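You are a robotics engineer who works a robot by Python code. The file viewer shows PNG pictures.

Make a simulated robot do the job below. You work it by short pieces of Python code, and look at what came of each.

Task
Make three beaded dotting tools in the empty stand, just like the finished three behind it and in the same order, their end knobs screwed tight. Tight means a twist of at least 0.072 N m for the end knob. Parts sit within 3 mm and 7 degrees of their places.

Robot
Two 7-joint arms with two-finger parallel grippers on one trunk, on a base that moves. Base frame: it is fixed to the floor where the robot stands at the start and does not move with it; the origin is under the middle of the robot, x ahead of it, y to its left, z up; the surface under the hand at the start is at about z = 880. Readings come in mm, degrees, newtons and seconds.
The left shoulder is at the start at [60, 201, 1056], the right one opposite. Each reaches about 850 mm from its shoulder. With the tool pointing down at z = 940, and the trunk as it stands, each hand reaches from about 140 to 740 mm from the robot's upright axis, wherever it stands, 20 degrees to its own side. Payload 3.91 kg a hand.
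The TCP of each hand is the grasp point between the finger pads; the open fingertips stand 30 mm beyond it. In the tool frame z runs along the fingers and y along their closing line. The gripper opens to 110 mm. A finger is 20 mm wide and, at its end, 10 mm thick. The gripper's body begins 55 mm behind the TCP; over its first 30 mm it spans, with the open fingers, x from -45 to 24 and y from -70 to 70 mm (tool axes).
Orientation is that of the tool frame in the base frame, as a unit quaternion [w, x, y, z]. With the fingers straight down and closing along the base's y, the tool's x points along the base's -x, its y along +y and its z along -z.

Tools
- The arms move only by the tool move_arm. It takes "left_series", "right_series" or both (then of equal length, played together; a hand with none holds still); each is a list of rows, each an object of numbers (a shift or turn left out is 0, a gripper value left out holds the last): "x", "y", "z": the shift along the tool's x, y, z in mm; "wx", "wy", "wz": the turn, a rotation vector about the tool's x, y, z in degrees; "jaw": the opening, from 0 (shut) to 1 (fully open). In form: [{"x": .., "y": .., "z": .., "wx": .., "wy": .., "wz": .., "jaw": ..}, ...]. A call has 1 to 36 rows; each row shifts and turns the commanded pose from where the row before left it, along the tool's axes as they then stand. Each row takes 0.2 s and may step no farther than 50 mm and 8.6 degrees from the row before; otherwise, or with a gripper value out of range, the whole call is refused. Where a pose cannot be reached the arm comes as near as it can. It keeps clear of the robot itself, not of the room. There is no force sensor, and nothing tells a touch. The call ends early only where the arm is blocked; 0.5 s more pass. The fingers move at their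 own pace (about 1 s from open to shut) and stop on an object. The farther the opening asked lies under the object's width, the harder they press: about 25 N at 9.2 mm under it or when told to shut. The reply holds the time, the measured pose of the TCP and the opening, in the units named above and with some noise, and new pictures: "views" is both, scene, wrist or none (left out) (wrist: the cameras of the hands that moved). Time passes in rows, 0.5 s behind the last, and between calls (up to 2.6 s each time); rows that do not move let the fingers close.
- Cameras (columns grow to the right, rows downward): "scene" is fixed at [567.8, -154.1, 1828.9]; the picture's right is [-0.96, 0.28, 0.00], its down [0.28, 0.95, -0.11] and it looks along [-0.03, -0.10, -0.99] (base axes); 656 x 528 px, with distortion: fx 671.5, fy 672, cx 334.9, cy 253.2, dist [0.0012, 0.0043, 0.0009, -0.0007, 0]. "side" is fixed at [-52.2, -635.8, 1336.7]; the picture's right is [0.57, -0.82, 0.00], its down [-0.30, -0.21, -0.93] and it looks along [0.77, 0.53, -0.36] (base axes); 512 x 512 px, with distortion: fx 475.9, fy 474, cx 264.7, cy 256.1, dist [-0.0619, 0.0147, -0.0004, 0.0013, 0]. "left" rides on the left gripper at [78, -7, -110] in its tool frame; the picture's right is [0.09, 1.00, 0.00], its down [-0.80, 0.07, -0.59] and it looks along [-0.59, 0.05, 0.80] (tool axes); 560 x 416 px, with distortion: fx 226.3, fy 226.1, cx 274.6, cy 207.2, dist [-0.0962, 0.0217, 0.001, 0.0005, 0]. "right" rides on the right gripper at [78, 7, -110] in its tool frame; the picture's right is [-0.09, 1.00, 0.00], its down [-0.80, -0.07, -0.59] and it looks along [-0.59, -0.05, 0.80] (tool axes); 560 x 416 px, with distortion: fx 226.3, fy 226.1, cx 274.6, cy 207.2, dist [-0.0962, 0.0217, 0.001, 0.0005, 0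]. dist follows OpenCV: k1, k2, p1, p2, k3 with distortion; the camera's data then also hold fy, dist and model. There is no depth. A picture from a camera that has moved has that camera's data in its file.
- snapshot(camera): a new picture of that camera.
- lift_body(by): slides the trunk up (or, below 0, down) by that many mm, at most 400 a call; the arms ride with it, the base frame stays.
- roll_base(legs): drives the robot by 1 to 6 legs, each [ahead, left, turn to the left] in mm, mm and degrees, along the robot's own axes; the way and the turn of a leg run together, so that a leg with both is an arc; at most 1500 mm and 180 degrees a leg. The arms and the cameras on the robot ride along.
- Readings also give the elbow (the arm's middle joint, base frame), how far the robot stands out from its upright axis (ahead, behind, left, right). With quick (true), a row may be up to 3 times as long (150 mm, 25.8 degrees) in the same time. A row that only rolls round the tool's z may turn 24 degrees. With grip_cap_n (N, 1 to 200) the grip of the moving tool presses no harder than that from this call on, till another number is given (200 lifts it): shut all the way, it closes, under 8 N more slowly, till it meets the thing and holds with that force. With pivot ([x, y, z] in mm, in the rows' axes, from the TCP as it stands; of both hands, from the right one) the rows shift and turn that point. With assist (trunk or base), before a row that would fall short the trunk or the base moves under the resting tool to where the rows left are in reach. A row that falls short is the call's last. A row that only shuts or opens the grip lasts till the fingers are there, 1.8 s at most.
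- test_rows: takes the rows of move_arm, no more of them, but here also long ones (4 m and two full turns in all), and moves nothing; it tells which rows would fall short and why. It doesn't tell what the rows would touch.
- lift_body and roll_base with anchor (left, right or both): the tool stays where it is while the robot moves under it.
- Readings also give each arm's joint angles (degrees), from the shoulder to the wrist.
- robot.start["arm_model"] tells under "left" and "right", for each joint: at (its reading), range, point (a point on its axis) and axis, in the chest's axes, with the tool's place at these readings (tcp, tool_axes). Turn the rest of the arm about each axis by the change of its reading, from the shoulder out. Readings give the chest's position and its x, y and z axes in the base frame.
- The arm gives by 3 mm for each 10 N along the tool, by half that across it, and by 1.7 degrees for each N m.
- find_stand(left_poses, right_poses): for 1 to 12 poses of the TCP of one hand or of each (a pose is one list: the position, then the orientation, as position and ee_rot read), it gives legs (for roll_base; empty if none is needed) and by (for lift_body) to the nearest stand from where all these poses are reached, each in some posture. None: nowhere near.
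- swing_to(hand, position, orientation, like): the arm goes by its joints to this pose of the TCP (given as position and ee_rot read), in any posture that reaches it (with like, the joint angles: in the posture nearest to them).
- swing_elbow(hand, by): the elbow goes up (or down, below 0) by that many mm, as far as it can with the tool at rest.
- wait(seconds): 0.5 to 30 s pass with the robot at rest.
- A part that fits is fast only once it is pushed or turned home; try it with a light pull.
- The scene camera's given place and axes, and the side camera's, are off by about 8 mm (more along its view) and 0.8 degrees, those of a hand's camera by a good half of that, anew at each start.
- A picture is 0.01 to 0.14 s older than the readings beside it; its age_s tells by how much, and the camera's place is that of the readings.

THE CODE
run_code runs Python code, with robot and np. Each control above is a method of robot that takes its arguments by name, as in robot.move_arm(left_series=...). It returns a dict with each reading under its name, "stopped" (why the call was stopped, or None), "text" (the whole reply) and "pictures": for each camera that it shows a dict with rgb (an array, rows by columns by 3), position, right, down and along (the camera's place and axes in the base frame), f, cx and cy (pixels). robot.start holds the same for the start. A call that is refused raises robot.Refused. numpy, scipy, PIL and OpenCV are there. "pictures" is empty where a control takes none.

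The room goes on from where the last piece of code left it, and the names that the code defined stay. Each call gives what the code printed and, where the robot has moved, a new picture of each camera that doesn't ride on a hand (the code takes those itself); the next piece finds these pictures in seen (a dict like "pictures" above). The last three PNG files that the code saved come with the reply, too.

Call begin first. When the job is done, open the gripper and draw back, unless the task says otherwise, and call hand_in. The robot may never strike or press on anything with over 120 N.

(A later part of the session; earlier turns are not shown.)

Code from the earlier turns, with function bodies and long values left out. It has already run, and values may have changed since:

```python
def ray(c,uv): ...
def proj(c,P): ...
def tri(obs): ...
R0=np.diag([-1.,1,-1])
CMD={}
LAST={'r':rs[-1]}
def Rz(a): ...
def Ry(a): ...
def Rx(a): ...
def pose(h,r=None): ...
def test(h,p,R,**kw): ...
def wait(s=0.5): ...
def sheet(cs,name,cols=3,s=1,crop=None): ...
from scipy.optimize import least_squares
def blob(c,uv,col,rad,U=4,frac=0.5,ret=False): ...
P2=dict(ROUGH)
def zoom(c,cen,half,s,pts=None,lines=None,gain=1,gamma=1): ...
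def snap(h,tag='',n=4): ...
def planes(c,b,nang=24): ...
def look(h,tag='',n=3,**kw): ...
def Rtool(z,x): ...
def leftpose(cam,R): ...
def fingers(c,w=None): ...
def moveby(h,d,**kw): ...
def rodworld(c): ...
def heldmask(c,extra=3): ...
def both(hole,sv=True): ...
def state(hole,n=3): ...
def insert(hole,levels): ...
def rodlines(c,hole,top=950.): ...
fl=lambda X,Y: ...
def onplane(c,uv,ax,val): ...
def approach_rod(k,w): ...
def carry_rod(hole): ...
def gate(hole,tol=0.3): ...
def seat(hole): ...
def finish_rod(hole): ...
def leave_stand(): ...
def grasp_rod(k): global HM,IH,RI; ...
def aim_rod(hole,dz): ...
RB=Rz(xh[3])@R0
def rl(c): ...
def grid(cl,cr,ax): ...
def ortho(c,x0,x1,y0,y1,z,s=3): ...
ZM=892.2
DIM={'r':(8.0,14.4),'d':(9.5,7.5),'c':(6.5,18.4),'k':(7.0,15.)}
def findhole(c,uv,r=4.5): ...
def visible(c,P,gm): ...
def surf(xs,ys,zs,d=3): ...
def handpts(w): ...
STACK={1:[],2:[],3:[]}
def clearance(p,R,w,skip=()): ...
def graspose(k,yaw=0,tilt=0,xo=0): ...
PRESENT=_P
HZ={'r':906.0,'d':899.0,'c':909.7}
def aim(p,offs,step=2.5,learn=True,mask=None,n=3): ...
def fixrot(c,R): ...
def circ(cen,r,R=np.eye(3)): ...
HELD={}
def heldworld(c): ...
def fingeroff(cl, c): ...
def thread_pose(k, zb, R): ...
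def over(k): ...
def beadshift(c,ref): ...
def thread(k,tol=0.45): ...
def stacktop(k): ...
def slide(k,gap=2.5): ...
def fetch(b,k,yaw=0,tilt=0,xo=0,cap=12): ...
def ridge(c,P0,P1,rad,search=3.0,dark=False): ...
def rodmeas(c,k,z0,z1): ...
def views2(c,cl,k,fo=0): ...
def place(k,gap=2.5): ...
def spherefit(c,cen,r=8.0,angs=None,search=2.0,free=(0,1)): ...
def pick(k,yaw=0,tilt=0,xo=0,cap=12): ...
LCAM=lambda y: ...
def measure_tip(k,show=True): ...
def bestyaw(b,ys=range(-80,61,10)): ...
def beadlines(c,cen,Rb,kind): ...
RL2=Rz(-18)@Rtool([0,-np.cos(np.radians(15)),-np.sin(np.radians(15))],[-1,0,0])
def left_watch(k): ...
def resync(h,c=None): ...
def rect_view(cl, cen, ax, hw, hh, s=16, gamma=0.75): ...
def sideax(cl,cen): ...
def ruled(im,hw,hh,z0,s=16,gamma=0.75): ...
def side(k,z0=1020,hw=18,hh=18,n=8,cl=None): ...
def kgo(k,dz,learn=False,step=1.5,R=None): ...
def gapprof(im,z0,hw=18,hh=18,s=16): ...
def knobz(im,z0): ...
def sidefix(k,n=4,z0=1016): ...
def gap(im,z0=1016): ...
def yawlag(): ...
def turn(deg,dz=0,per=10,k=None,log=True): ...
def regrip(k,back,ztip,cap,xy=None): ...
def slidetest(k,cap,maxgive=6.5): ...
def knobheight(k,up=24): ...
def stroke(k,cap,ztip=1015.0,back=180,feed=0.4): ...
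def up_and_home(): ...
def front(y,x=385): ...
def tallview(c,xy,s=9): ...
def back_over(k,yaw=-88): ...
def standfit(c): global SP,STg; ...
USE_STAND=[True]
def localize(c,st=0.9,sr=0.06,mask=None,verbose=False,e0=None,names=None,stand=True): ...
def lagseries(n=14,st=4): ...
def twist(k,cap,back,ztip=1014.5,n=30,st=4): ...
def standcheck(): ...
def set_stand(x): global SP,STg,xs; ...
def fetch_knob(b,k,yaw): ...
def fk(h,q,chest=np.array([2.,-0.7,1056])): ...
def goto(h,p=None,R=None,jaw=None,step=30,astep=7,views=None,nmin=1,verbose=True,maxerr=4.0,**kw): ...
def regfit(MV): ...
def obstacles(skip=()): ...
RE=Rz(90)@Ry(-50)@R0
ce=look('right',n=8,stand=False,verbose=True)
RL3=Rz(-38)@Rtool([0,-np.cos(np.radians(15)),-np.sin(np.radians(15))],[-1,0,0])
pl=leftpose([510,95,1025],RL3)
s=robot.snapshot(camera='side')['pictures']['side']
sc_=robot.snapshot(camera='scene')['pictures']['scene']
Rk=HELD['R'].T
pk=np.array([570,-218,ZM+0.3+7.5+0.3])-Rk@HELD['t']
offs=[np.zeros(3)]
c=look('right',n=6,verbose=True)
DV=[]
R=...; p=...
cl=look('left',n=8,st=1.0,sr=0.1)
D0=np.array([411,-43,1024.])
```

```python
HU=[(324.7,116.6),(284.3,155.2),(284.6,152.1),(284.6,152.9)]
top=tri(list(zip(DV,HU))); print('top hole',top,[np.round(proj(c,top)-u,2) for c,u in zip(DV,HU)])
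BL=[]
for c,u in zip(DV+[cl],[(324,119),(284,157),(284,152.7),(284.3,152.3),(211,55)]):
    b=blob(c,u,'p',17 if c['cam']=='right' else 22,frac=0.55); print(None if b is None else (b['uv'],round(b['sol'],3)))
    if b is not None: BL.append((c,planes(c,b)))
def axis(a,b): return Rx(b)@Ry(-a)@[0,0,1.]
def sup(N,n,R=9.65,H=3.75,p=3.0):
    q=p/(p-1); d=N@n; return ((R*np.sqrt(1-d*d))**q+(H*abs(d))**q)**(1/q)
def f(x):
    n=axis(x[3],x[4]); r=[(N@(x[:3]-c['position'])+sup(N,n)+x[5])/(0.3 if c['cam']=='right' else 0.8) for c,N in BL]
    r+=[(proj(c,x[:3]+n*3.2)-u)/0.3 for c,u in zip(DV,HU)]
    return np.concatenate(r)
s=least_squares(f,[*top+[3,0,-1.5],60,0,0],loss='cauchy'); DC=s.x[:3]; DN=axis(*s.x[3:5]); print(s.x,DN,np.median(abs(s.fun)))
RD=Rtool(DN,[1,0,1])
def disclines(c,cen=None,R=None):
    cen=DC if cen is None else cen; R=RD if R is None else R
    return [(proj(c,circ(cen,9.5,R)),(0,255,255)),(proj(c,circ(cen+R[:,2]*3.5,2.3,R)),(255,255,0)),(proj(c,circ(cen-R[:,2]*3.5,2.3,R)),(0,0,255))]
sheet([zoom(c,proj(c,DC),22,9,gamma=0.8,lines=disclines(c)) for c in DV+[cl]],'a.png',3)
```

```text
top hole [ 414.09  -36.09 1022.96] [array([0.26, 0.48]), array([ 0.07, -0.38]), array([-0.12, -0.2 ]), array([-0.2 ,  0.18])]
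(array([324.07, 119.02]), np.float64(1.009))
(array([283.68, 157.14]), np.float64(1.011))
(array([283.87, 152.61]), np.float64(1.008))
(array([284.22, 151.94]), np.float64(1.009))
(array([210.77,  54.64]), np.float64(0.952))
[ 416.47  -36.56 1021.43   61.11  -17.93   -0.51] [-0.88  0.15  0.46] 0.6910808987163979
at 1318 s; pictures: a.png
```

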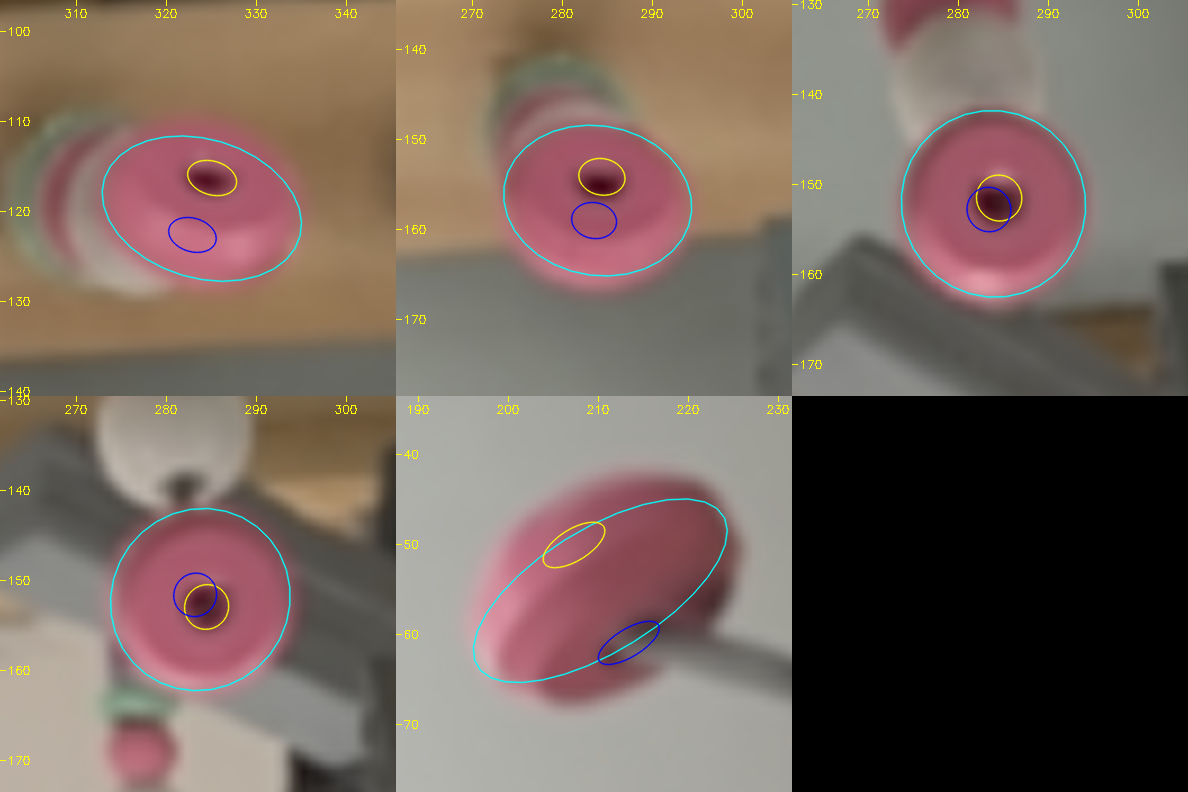

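```python
RG=Rtool(-DN,[0,0,-1]); pG=DC+3.5*RG[:,2]-30*RG[:,2]; print(RG,pG)
print(test('right',pG-25*RG[:,2],RG)); print(test('right',pG,RG))
goto('right',pG-30*RG[:,2],RG,step=8,astep=4,jaw=28/110); print(LAST['r']['right_elbow'],LAST['r']['right_joint angles'])
def discseen(c):
    b=blob(c,proj(c,DC),'p',20,frac=0.55)
    d=ray(c,b['uv'])[0]; q=c['position']+d*((DC-c['position'])@d)
    return c['R'].T@(q-c['tcp']),b
c=look('right',stand=False); resync('right',c); goto('right',None,RG,verbose=False); offs=[np.zeros(3)]
def look_ns(h,tag='',n=3,**kw): kw.setdefault('stand',USE_STAND[0]); return localize(snap(h,tag,n),**kw)
look=look_ns; USE_STAND[0]=False
for back in(22,14,8):
    c=aim(pG-back*RG[:,2],offs,2.5); t,b=discseen(c); print(back,'miss',RG.T@(c['tcp']-pG+back*RG[:,2]),'disc in tool',t,round(b['sol'],2))
cl=look('left',n=4,st=1.0,sr=0.1)
sheet([zoom(c,(274,172),32,8,gamma=0.8,lines=disclines(c)+fingers(c)),np.rot90(zoom(cl,proj(cl,DC),32,8,gamma=0.8),-1).copy()],'a.png',2)
```

```text
[[-0.45  0.17  0.88]
 [ 0.08  0.99 -0.15]
 [-0.89 -0.   -0.46]] [ 393.26  -32.62 1033.62]
every row is in reach
every row is in reach
right at [ 366.4  -29.5 1047.8] err [-0.6  -1.35  0.39] [ 0.33 -0.47  0.19] w 28.2
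[258.0, -239.4, 1328.2] [-15.8, 37.9, 52.9, 134.7, -100.9, 93.4, 134.4]
22 miss [-0.69 -0.79 -0.14] disc in tool [ 0.92 -0.32 48.77] 0.99
14 miss [-0.46 -0.26 -0.14] disc in tool [ 0.92 -0.91 40.9 ] 0.98
8 miss [ 0.46  0.12 -0.46] disc in tool [ 0.37 -1.01 35.42] 0.97
at 1324 s; pictures: scene, side, a.png
```

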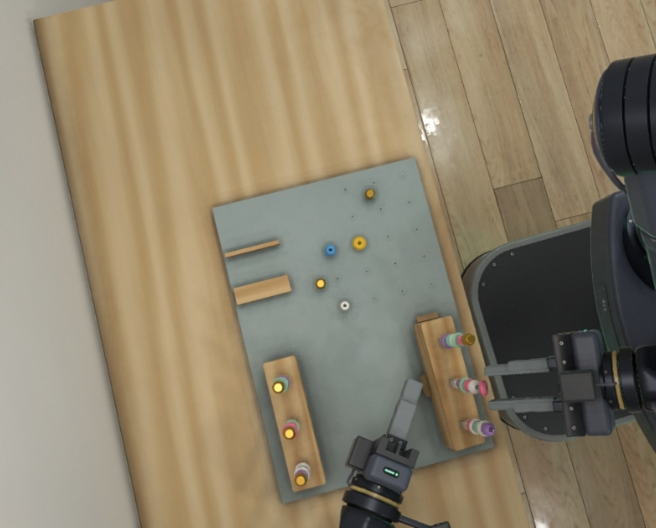

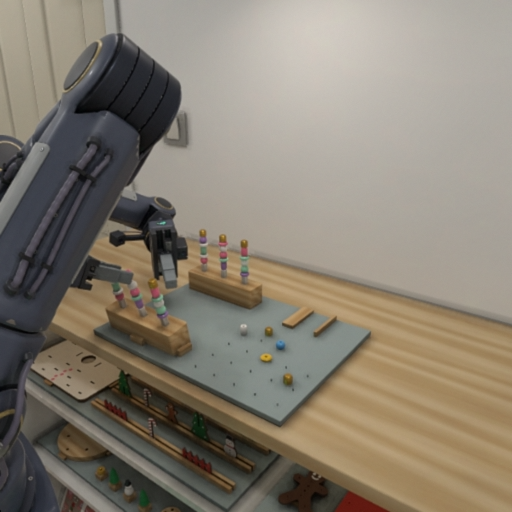

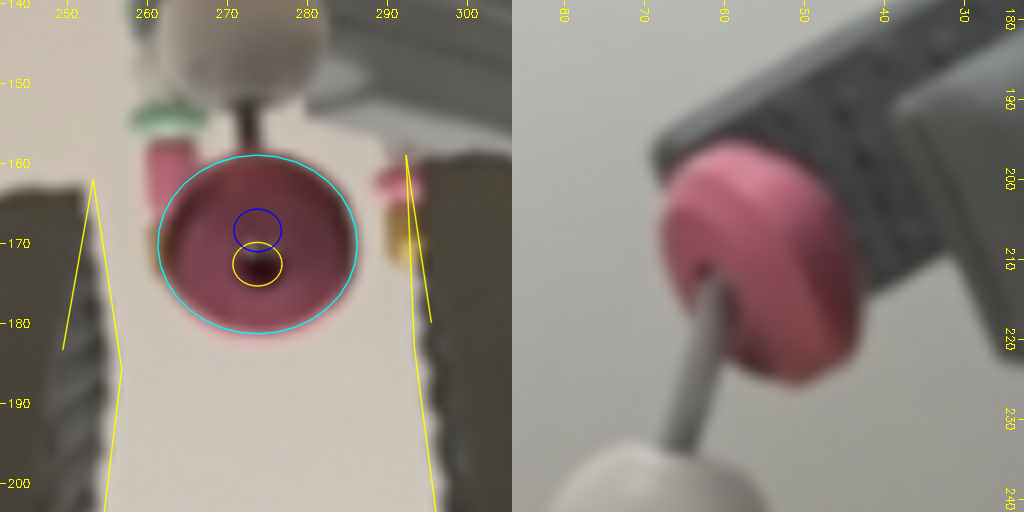

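```python
def disc_y(c):
    # lateral place of the disc from its right edge and its hole
    h=findhole(c,proj(c,DC+DN*3.0),2.5); d=ray(c,h)[0]; q=c['position']+d*((DC+DN*3-c['position'])@d); return (c['R'].T@(q-c['tcp']))[1]
c=aim(pG-4*RG[:,2],offs,2)
for i in range(8):
    c=aim(pG,offs,1.5); e=RG.T@(c['tcp']-pG); y=disc_y(c); print(i,e,'disc y %.2f'%y)
    if abs(y-0.15)<0.35 and abs(e[0])<1.2 and e[2]>-0.8: break
    c=aim(pG-1.5*RG[:,2],offs,1.5)
c0=c
goto('right',jaw=0,grip_cap_n=12,verbose=False); wait(0.7); print(LAST['r']['right_width'])
cg=look('right',n=6); cl=look('left',n=4,st=1.0,sr=0.1)
sheet([zoom(c0,(274,172),28,8,gamma=0.8,lines=disclines(c0)),zoom(cg,(274,172),28,8,gamma=0.8,lines=disclines(cg)),np.rot90(zoom(cl,proj(cl,DC),28,8,gamma=0.8),-1).copy()],'a.png',3)
```

```text
0 [ 0.18 -0.53  0.27] disc y 0.56
1 [ 0.3  -0.33 -0.27] disc y 0.22
18.3
at 1332 s; pictures: scene, side, a.png
```

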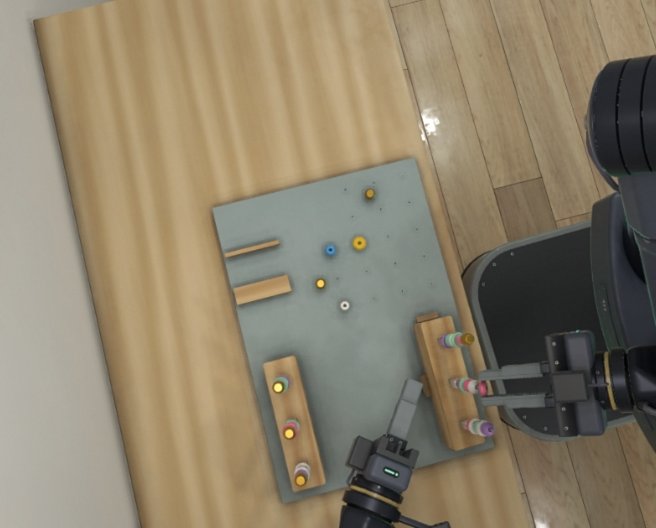

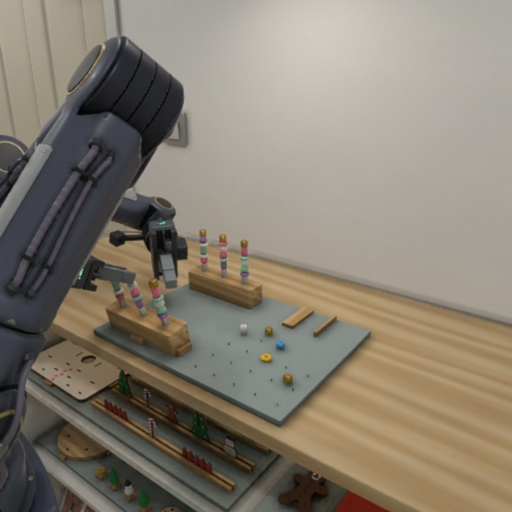

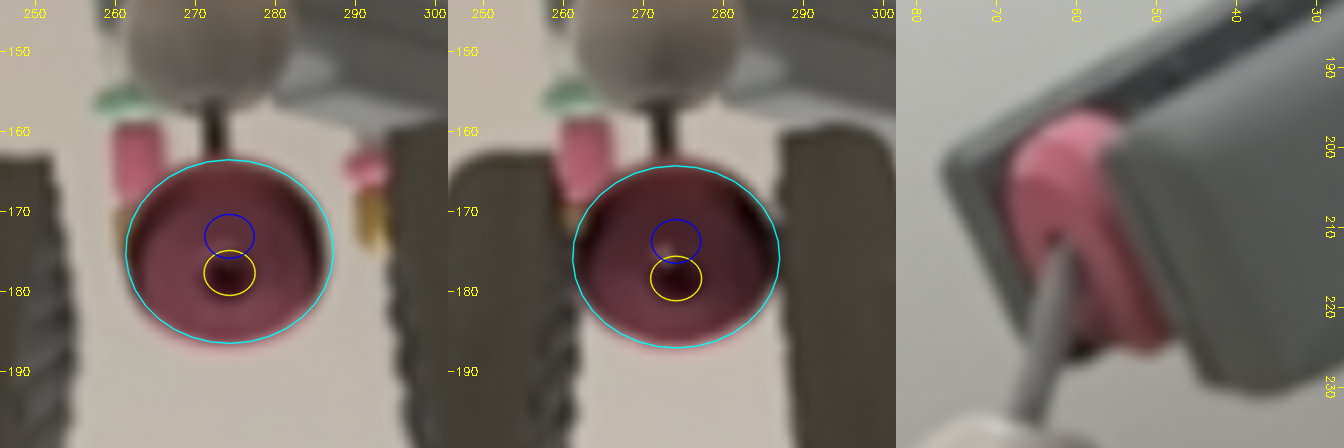

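```python
import inspect
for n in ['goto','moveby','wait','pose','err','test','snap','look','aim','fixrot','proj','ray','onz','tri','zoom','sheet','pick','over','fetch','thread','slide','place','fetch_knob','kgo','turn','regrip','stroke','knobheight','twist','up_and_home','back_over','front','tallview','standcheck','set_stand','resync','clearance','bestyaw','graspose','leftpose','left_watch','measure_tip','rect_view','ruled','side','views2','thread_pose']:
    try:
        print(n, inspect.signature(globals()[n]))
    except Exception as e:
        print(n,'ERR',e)
print(pose('right')); print(pose('left'))
print(HELD); print(P2); print(STACK); print(PRESENT); print(DIM); print(HZ)
cl=snap('left'); cr=snap('right'); cs=snap('side')
from PIL import Image
sheet([cl['rgb'],cr['rgb']],'a.png',2)
Image.fromarray(cs['rgb']).resize((1024,1024),Image.LANCZOS).save('b.png')
```

```text
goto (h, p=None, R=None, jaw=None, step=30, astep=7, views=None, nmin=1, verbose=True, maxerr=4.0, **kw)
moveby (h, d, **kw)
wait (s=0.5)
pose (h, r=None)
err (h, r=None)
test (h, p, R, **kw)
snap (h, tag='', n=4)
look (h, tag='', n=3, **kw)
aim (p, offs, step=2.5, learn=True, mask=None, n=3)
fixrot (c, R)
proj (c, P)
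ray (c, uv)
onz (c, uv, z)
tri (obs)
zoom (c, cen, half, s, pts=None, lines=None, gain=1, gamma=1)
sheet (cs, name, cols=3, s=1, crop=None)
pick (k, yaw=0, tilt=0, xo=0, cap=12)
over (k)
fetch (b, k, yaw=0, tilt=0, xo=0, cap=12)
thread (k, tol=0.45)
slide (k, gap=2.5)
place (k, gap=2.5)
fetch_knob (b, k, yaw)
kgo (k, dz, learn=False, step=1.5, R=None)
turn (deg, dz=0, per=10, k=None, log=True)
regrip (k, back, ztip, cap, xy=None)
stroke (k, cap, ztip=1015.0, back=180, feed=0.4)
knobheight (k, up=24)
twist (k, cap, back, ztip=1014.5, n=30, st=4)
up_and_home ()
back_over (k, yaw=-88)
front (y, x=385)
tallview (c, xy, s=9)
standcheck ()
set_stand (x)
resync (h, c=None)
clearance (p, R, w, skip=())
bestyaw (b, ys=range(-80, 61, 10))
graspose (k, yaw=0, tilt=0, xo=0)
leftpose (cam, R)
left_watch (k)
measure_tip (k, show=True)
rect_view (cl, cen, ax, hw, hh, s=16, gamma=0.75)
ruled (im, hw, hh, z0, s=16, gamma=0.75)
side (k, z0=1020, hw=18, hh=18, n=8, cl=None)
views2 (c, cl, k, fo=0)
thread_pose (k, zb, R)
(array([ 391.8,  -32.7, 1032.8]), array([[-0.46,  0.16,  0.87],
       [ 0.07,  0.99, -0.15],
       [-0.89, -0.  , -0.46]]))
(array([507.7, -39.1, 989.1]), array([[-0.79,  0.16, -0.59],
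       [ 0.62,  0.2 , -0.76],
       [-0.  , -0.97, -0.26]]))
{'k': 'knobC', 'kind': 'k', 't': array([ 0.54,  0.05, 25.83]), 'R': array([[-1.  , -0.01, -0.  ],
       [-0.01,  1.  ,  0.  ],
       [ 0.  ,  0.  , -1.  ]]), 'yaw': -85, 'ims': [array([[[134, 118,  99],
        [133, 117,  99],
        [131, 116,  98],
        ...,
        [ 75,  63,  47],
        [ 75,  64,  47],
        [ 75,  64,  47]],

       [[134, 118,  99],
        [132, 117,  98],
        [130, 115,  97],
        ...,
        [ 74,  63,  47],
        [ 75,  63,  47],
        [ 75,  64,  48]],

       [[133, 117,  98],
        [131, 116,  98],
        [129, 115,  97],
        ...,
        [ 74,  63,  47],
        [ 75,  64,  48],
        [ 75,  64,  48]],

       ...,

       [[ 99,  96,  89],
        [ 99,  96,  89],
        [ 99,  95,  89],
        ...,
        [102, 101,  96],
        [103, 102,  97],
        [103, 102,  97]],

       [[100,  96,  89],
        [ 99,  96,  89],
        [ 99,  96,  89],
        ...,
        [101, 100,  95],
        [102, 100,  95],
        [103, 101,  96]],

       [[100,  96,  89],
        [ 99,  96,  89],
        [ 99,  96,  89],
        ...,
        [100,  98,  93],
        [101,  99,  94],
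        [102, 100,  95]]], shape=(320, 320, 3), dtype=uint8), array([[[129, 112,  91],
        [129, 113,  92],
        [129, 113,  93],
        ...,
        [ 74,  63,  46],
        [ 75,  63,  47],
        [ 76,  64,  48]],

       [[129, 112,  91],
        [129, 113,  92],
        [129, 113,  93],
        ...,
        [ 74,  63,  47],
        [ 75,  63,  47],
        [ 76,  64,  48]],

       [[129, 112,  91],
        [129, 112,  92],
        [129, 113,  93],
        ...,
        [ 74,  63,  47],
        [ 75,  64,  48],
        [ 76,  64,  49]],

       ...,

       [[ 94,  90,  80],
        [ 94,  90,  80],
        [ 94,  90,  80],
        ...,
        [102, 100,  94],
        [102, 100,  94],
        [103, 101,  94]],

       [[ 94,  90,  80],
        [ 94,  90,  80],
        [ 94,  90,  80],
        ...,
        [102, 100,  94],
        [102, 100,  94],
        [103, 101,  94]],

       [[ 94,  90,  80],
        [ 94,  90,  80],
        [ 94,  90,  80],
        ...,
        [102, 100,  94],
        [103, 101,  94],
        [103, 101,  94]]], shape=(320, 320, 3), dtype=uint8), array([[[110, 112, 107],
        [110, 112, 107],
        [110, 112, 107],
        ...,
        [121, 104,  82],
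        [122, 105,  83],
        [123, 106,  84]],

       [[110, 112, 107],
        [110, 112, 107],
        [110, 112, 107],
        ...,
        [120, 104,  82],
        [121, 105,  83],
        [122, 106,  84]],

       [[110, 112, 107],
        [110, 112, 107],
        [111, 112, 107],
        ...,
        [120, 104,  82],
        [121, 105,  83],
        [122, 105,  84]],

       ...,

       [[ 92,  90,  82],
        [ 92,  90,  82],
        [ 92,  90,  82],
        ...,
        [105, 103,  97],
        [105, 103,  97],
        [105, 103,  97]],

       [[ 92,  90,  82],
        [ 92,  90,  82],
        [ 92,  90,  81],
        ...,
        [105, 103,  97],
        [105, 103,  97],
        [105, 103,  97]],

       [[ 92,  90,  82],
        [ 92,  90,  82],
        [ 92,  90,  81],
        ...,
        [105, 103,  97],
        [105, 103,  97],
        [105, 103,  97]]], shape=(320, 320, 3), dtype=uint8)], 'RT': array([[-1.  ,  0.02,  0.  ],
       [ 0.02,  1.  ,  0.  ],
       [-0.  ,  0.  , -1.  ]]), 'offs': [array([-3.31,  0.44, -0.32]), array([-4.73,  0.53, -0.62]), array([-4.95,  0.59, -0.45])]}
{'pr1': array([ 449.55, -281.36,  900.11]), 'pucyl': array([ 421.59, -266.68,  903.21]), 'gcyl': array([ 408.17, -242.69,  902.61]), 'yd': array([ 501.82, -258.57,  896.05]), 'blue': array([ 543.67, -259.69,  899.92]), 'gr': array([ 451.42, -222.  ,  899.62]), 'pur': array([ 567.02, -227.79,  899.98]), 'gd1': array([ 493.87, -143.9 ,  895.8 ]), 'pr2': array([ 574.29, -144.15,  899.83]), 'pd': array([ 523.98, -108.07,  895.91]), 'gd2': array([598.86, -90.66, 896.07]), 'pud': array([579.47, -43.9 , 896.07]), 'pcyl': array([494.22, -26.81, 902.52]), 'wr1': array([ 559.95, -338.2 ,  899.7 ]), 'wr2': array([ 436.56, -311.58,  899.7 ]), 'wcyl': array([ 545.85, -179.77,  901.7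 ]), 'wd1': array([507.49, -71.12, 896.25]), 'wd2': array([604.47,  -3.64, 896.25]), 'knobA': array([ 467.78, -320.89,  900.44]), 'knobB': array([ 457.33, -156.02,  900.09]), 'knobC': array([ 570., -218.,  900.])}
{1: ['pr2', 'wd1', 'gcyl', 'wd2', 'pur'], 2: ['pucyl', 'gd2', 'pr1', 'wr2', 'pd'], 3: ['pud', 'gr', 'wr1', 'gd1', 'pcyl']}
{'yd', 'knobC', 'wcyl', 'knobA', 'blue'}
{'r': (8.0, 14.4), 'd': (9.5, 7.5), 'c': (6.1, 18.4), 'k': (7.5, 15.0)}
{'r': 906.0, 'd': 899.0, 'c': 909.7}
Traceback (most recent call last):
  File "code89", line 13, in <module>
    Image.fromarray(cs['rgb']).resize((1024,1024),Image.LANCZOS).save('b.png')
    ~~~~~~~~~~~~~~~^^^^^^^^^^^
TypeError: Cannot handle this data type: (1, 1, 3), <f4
at 1332 s; pictures: a.png
```

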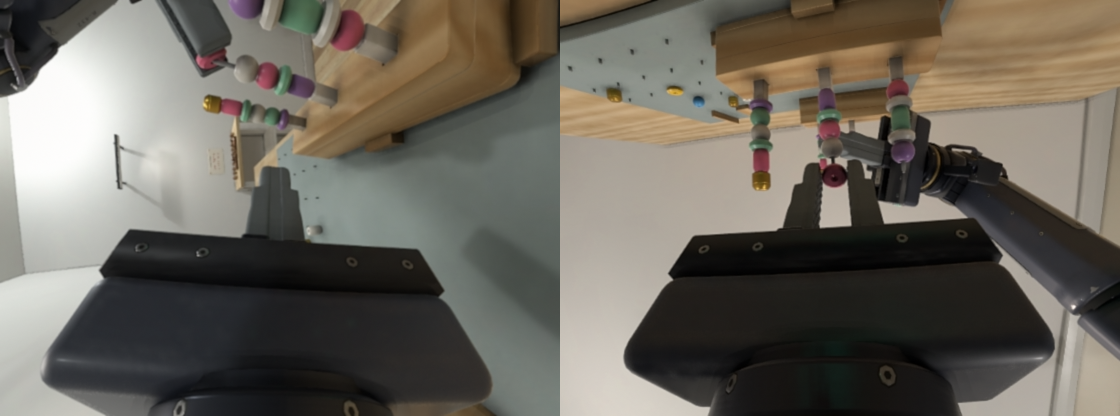

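```python
def U8(a): return np.clip(a,0,255).astype(np.uint8)
def crop(c,x0,y0,x1,y1,s,gamma=0.8):
    a=c['rgb'][y0:y1,x0:x1].astype(np.float32)
    a=255*(a/255)**gamma
    return Image.fromarray(U8(a)).resize(((x1-x0)*s,(y1-y0)*s),Image.BICUBIC)
cl=snap('left',n=8); cr=snap('right',n=8); cs=snap('side',n=8)
crop(cl,160,0,420,180,5).save('a.png')
crop(cr,140,0,400,220,5).rotate(180).save('b.png')
crop(cs,0,0,512,512,2).save('c.png')
print(LAST.keys() if isinstance(LAST,dict) else type(LAST))
```

```text
dict_keys(['r'])
at 1332 s; pictures: a.png, b.png, c.png
```

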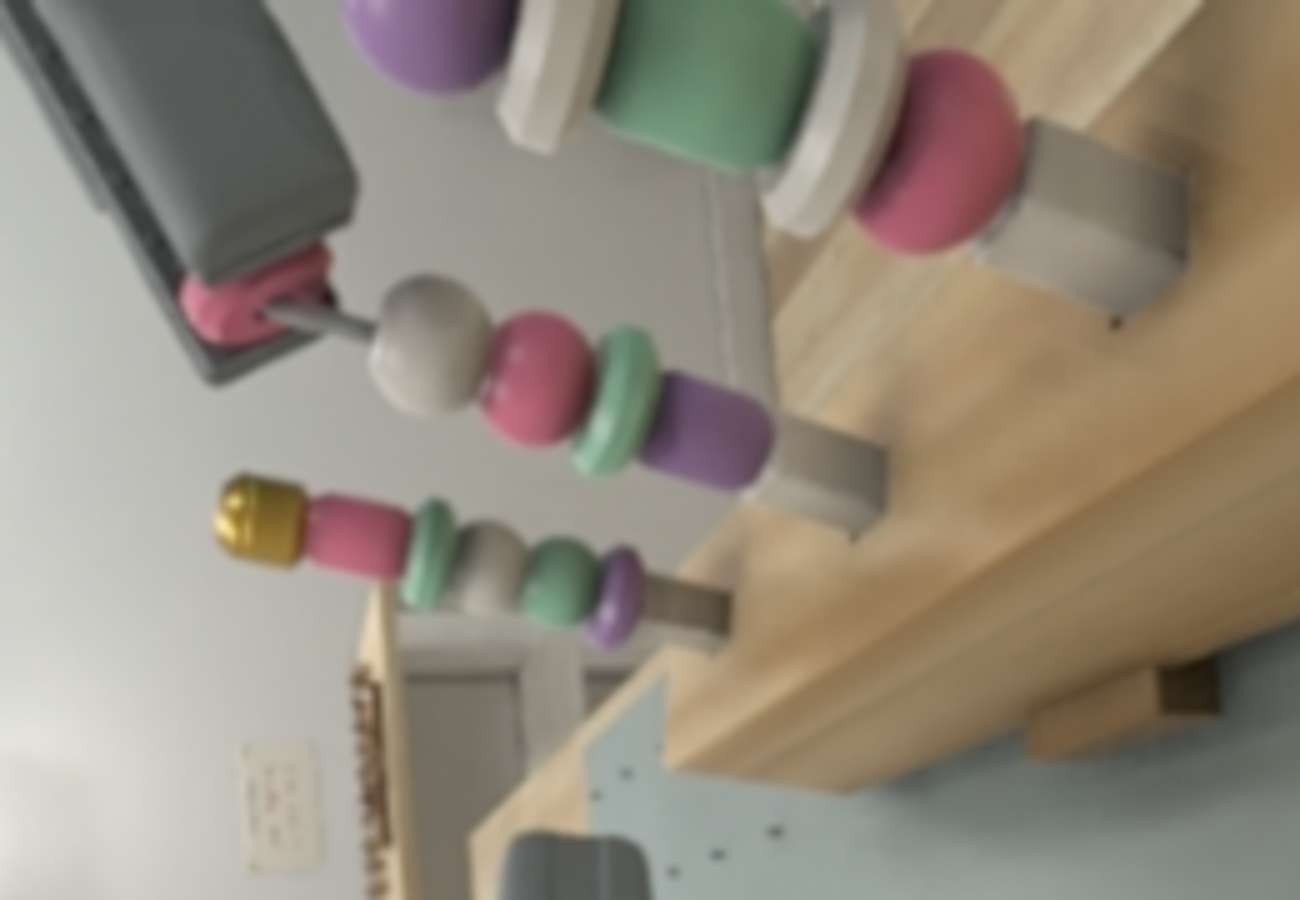

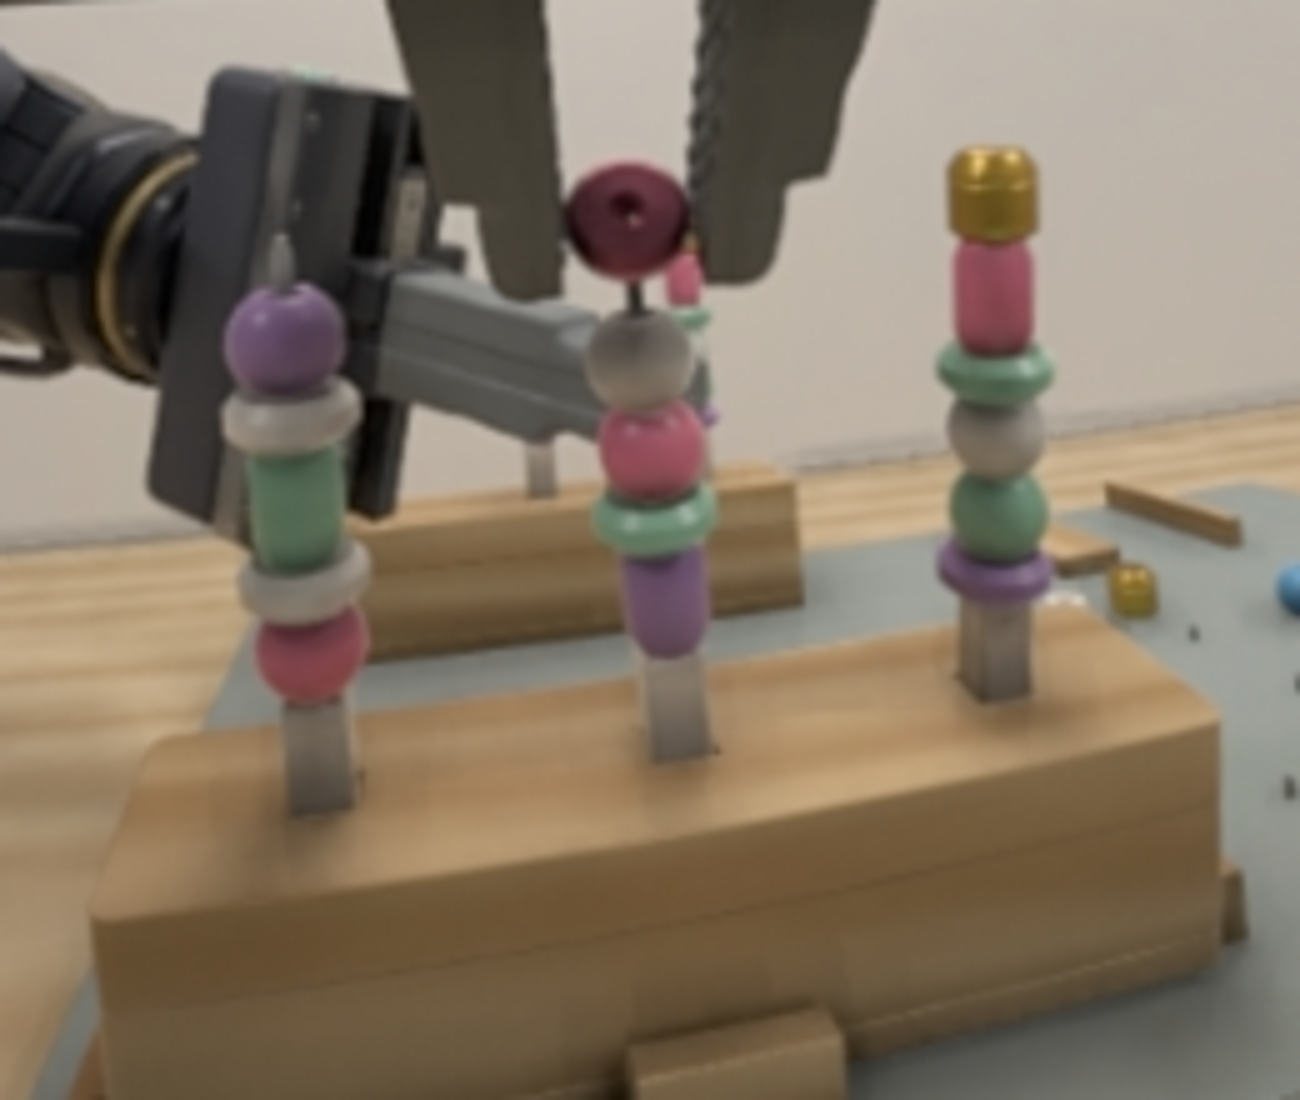

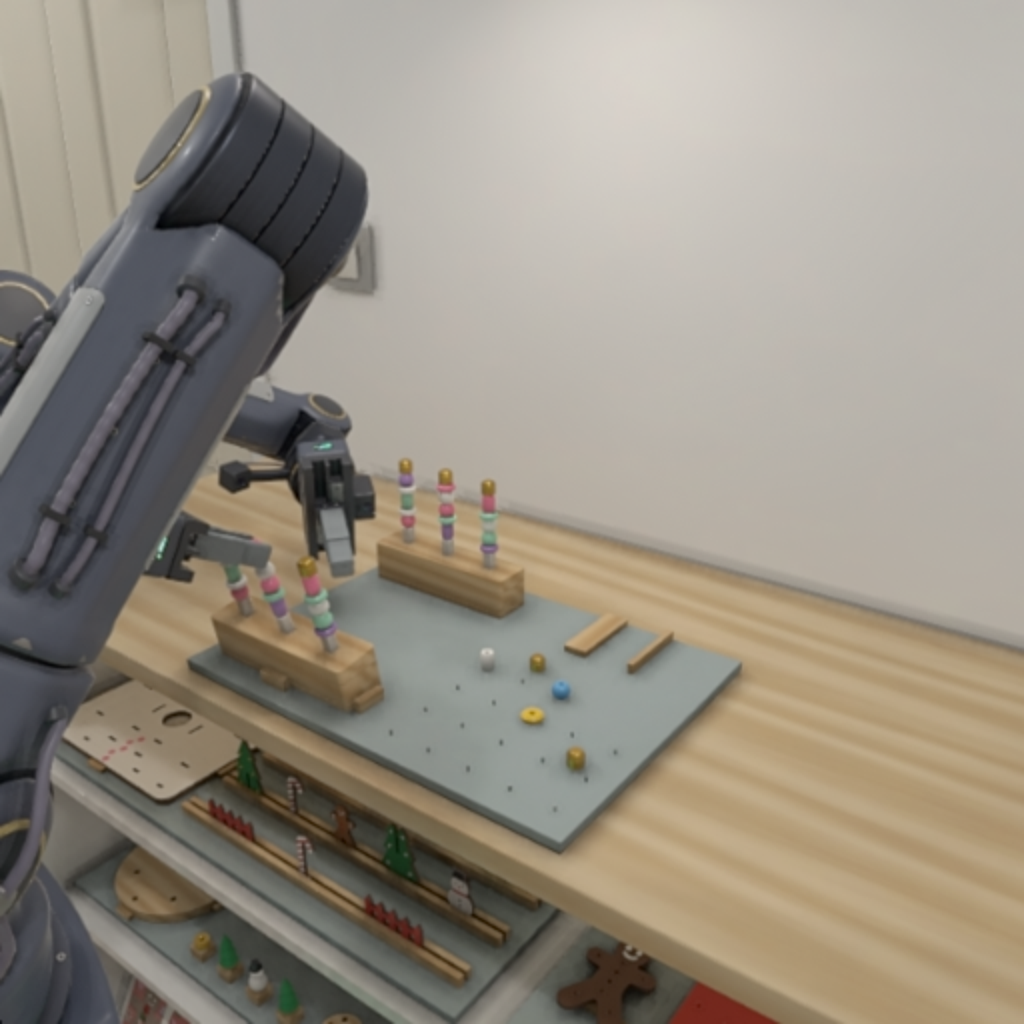

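```python
rodax=np.array([-0.22,0.0,0.975])
bis=np.array(DN)+rodax; bis/=np.linalg.norm(bis)
print(bis, CMD['right'])
moveby('right',bis*6,step=1.5)
cl=snap('left',n=4); a=crop(cl,160,0,420,180,3)
moveby('right',bis*8,step=2)
cl=snap('left',n=4); b=crop(cl,160,0,420,180,3)
im=Image.new('RGB',(780,1080)); im.paste(a,(0,0)); im.paste(b,(0,540)); im.save('a.png')
cr=snap('right',n=4); crop(cr,140,0,400,220,4).rotate(180).save('b.png')
print(LAST['r']['text'])
```

```text
[-0.6   0.08  0.79] [array([ 393.53,  -31.84, 1033.16]), array([[-0.45,  0.17,  0.88],
       [ 0.08,  0.99, -0.15],
       [-0.89, -0.  , -0.46]])]
clock: 1335.0
left_position: [507.7, -39.2, 989.1]
left_ee_rot: [-0.197, 0.26, 0.749, -0.577]
left_width: 0.0
left_joint angles: [-2.8, 67.5, 10.7, 56.3, 36.8, 95.1, -29.3]
left_elbow: [371.7, 233.0, 1186.6]
right_position: [384.4, -30.7, 1044.4]
right_ee_rot: [0.517, 0.07, 0.852, -0.043]
right_width: 18.3
right_joint angles: [-13.4, 38.6, 51.7, 133.2, -103.7, 91.6, 132.0]
right_elbow: [266.0, -244.9, 1320.5]
right joints allow a turn about the tool's z of: [50.0, -300.0]
trunk travel left (down, up): [-500.0, 90.0]
robot x, y, heading: [1.3, 0.9, 0.1]
stands out: [689.0, 287.0, 305.0, 323.0]
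chest position: [2.6, -1.0, 1055.5]
chest axes: [[1.0, 0.0, -0.0022], [0.0, 1.0, 0.0], [0.0022, 0.0, 1.0]]
at 1335 s; pictures: scene, side, a.png, b.png
```

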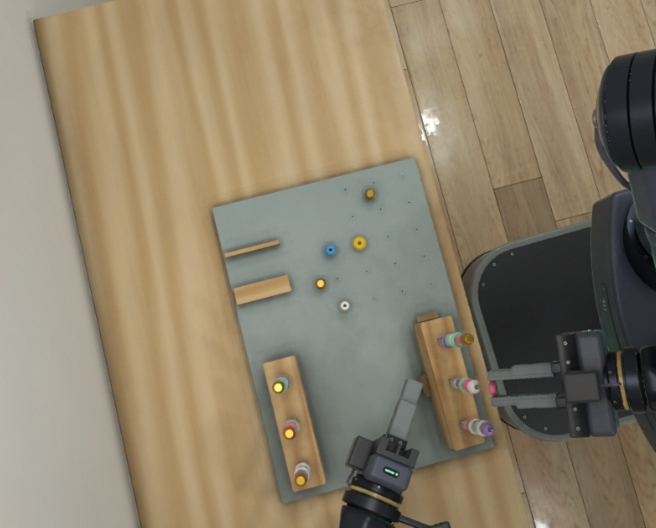

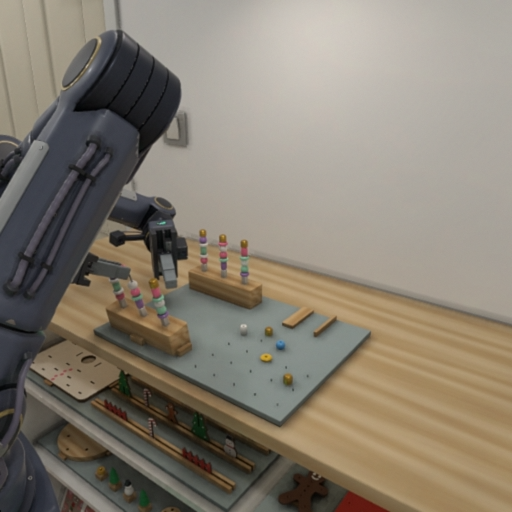

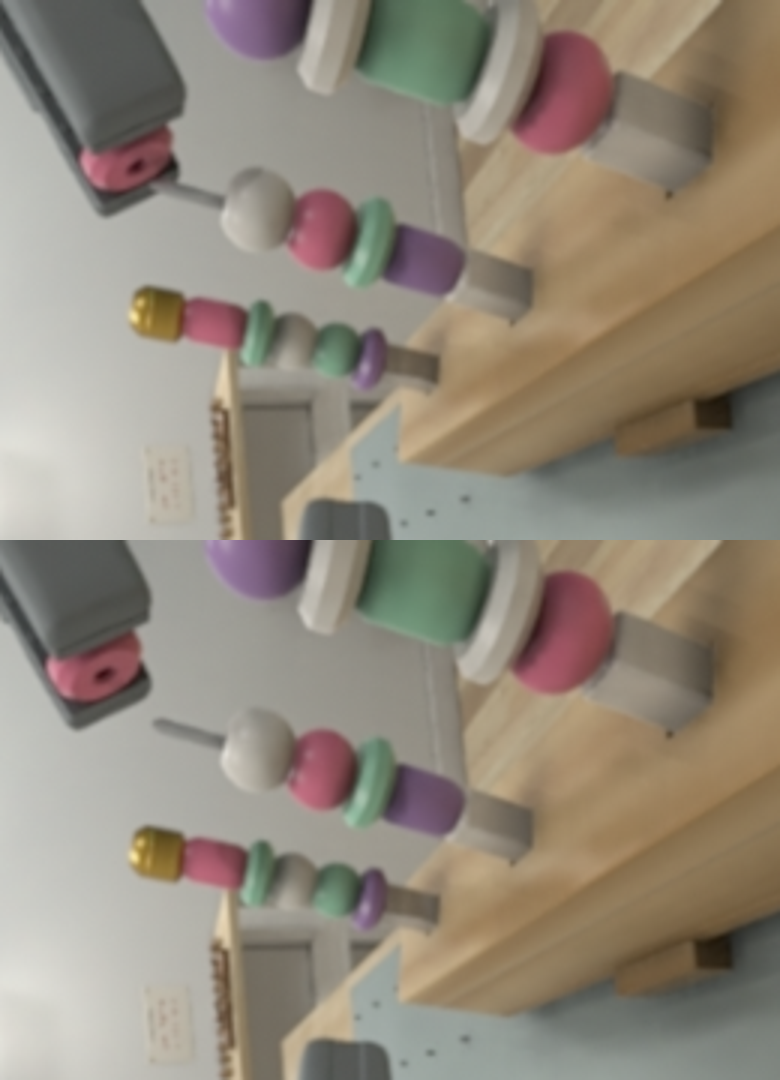

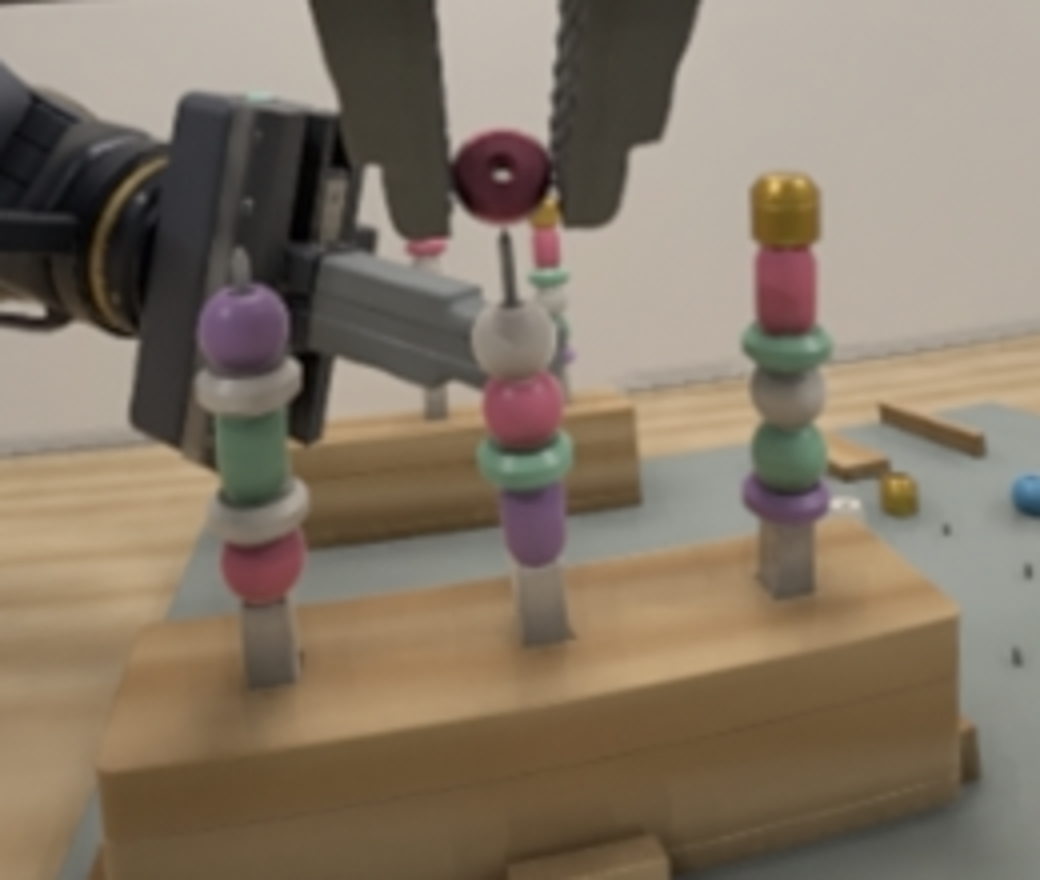

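```python
STACK[2]=['pucyl','gd2','pr1','wr2']
moveby('right',np.array([0,0,50.]),step=15)
moveby('left',np.array([0,100,10.]),step=25)
pl=leftpose([500,220,1020],RL2); print(pl, RL2)
goto('left',pl,RL2)
p0=CMD['right'][0].copy()
print(test('right',np.array([430,-80,1100.]),R0))
goto('right',np.array([430,-80,1100.]),R0,step=20,astep=5)
goto('right',np.array([545,-125,1075.]),R0,step=25)
c=look('right',verbose=True)
print(c['tcp'],c['R'])
crop(c,0,0,560,416,2).save('a.png')
crop(c,200,120,360,260,7).save('b.png')
```

```text
[543.75  90.8  984.55] [[-0.95  0.08 -0.3 ]
 [ 0.31  0.25 -0.92]
 [ 0.   -0.97 -0.26]]
left at [544.7  91.6 985.4] err [0.95 0.8  0.85] [-0.08  0.16  0.05] w 0.0
every row is in reach
right at [ 430.4  -79.5 1099.3] err [ 0.4  0.5 -0.7] [0.   0.46 0.23] w 18.3
right at [ 544.8 -125.8 1074.1] err [-0.2 -0.8 -0.9] [0.   0.34 0.23] w 18.3
loc (3, 0, 59) res 0.14 dev [ 1.55  0.65 -0.46  0.03 -0.02 -0.01] sd [0.25 0.27 0.2 ]
[ 545.46 -124.99 1073.54] [[-1.   -0.   -0.01]
 [-0.    1.   -0.  ]
 [ 0.01 -0.   -1.  ]]
at 1344 s; pictures: scene, side, a.png, b.png
```

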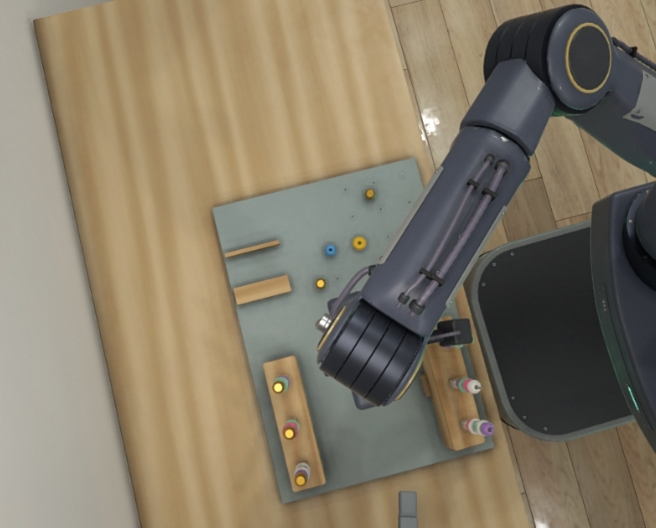

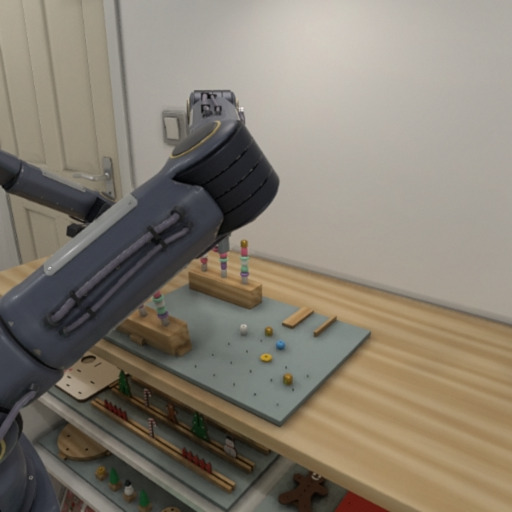

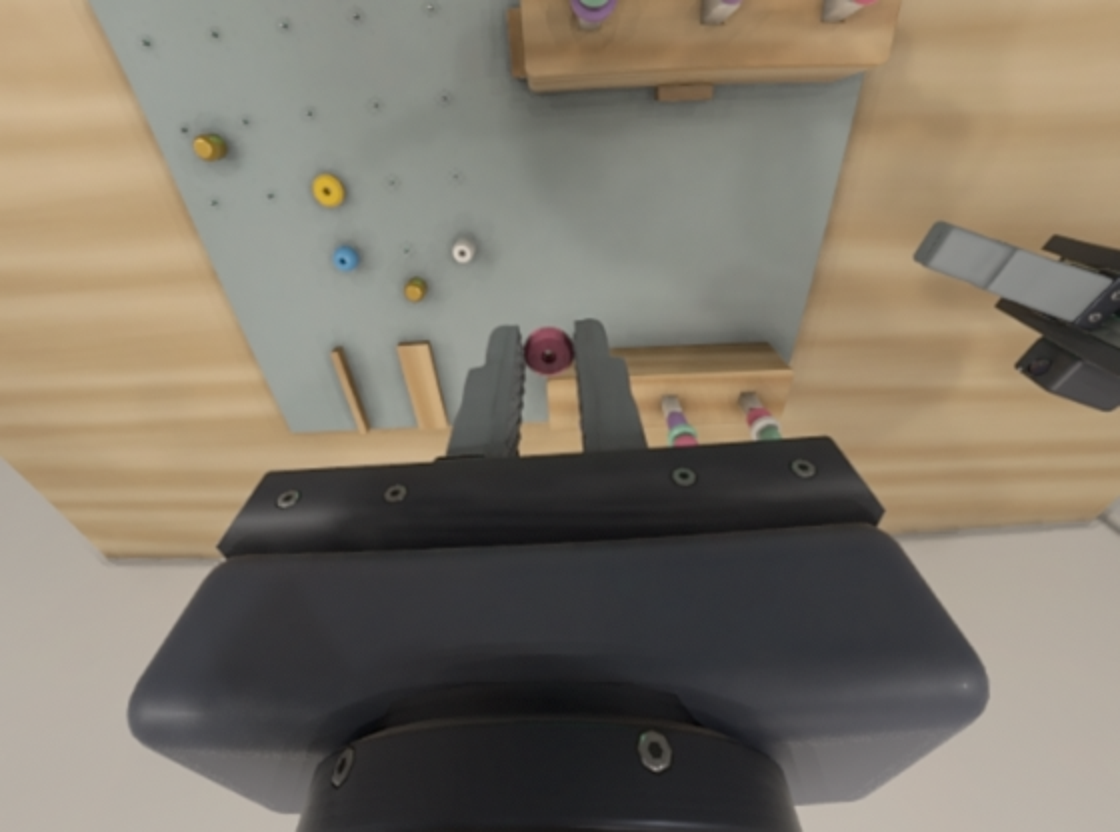

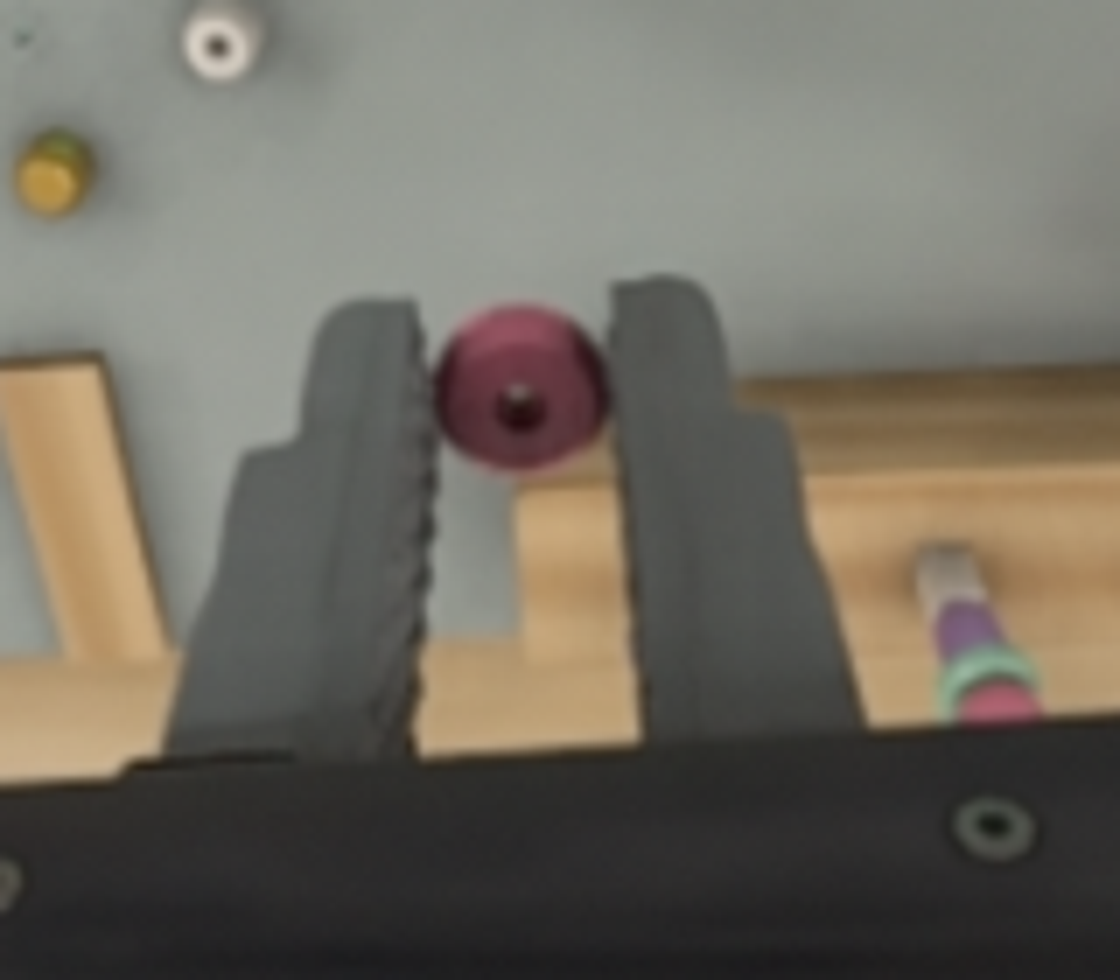

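```python
print(clearance(np.array([548,-125,923.5]),R0,40))
goto('right',np.array([548,-125,945.]),R0,step=20)
c=look('right',verbose=True); print(c['tcp'], CMD['right'][0])
off=c['tcp']-CMD['right'][0]
goto('right',np.array([548,-125,924.3])-off,R0,step=4)
c=look('right',verbose=True); print(c['tcp'])
cl=snap('left',n=4)
crop(c,200,120,360,260,6).save('b.png')
uv=proj(cl,np.array([[548,-125,900.]]))[0]; print(uv)
crop(cl,0,0,560,416,2).save('a.png')
```

```text
[(18.0, 'wcyl'), (2.5, 'rod3')]
right at [ 546.  -124.9  944.5] err [-2.   0.1 -0.5] [0.   0.23 0.23] w 18.3
loc (3, 0, 29) res 0.17 dev [ 0.48  0.78  0.23 -0.    0.01 -0.03] sd [0.16 0.17 0.11]
[ 546.82 -125.01  944.14] [ 548. -125.  945.]
right at [ 547.9 -125.1  923.7] err [-1.28 -0.11 -1.46] [0.   0.34 0.23] w 18.3
loc (3, 0, 26) res 0.25 dev [ 0.03  1.01  0.66  0.11  0.03 -0.02] sd [0.16 0.18 0.1 ]
[ 547.99 -125.45  924.  ]
290.7454044507538
at 1347 s; pictures: scene, side, b.png, a.png
```

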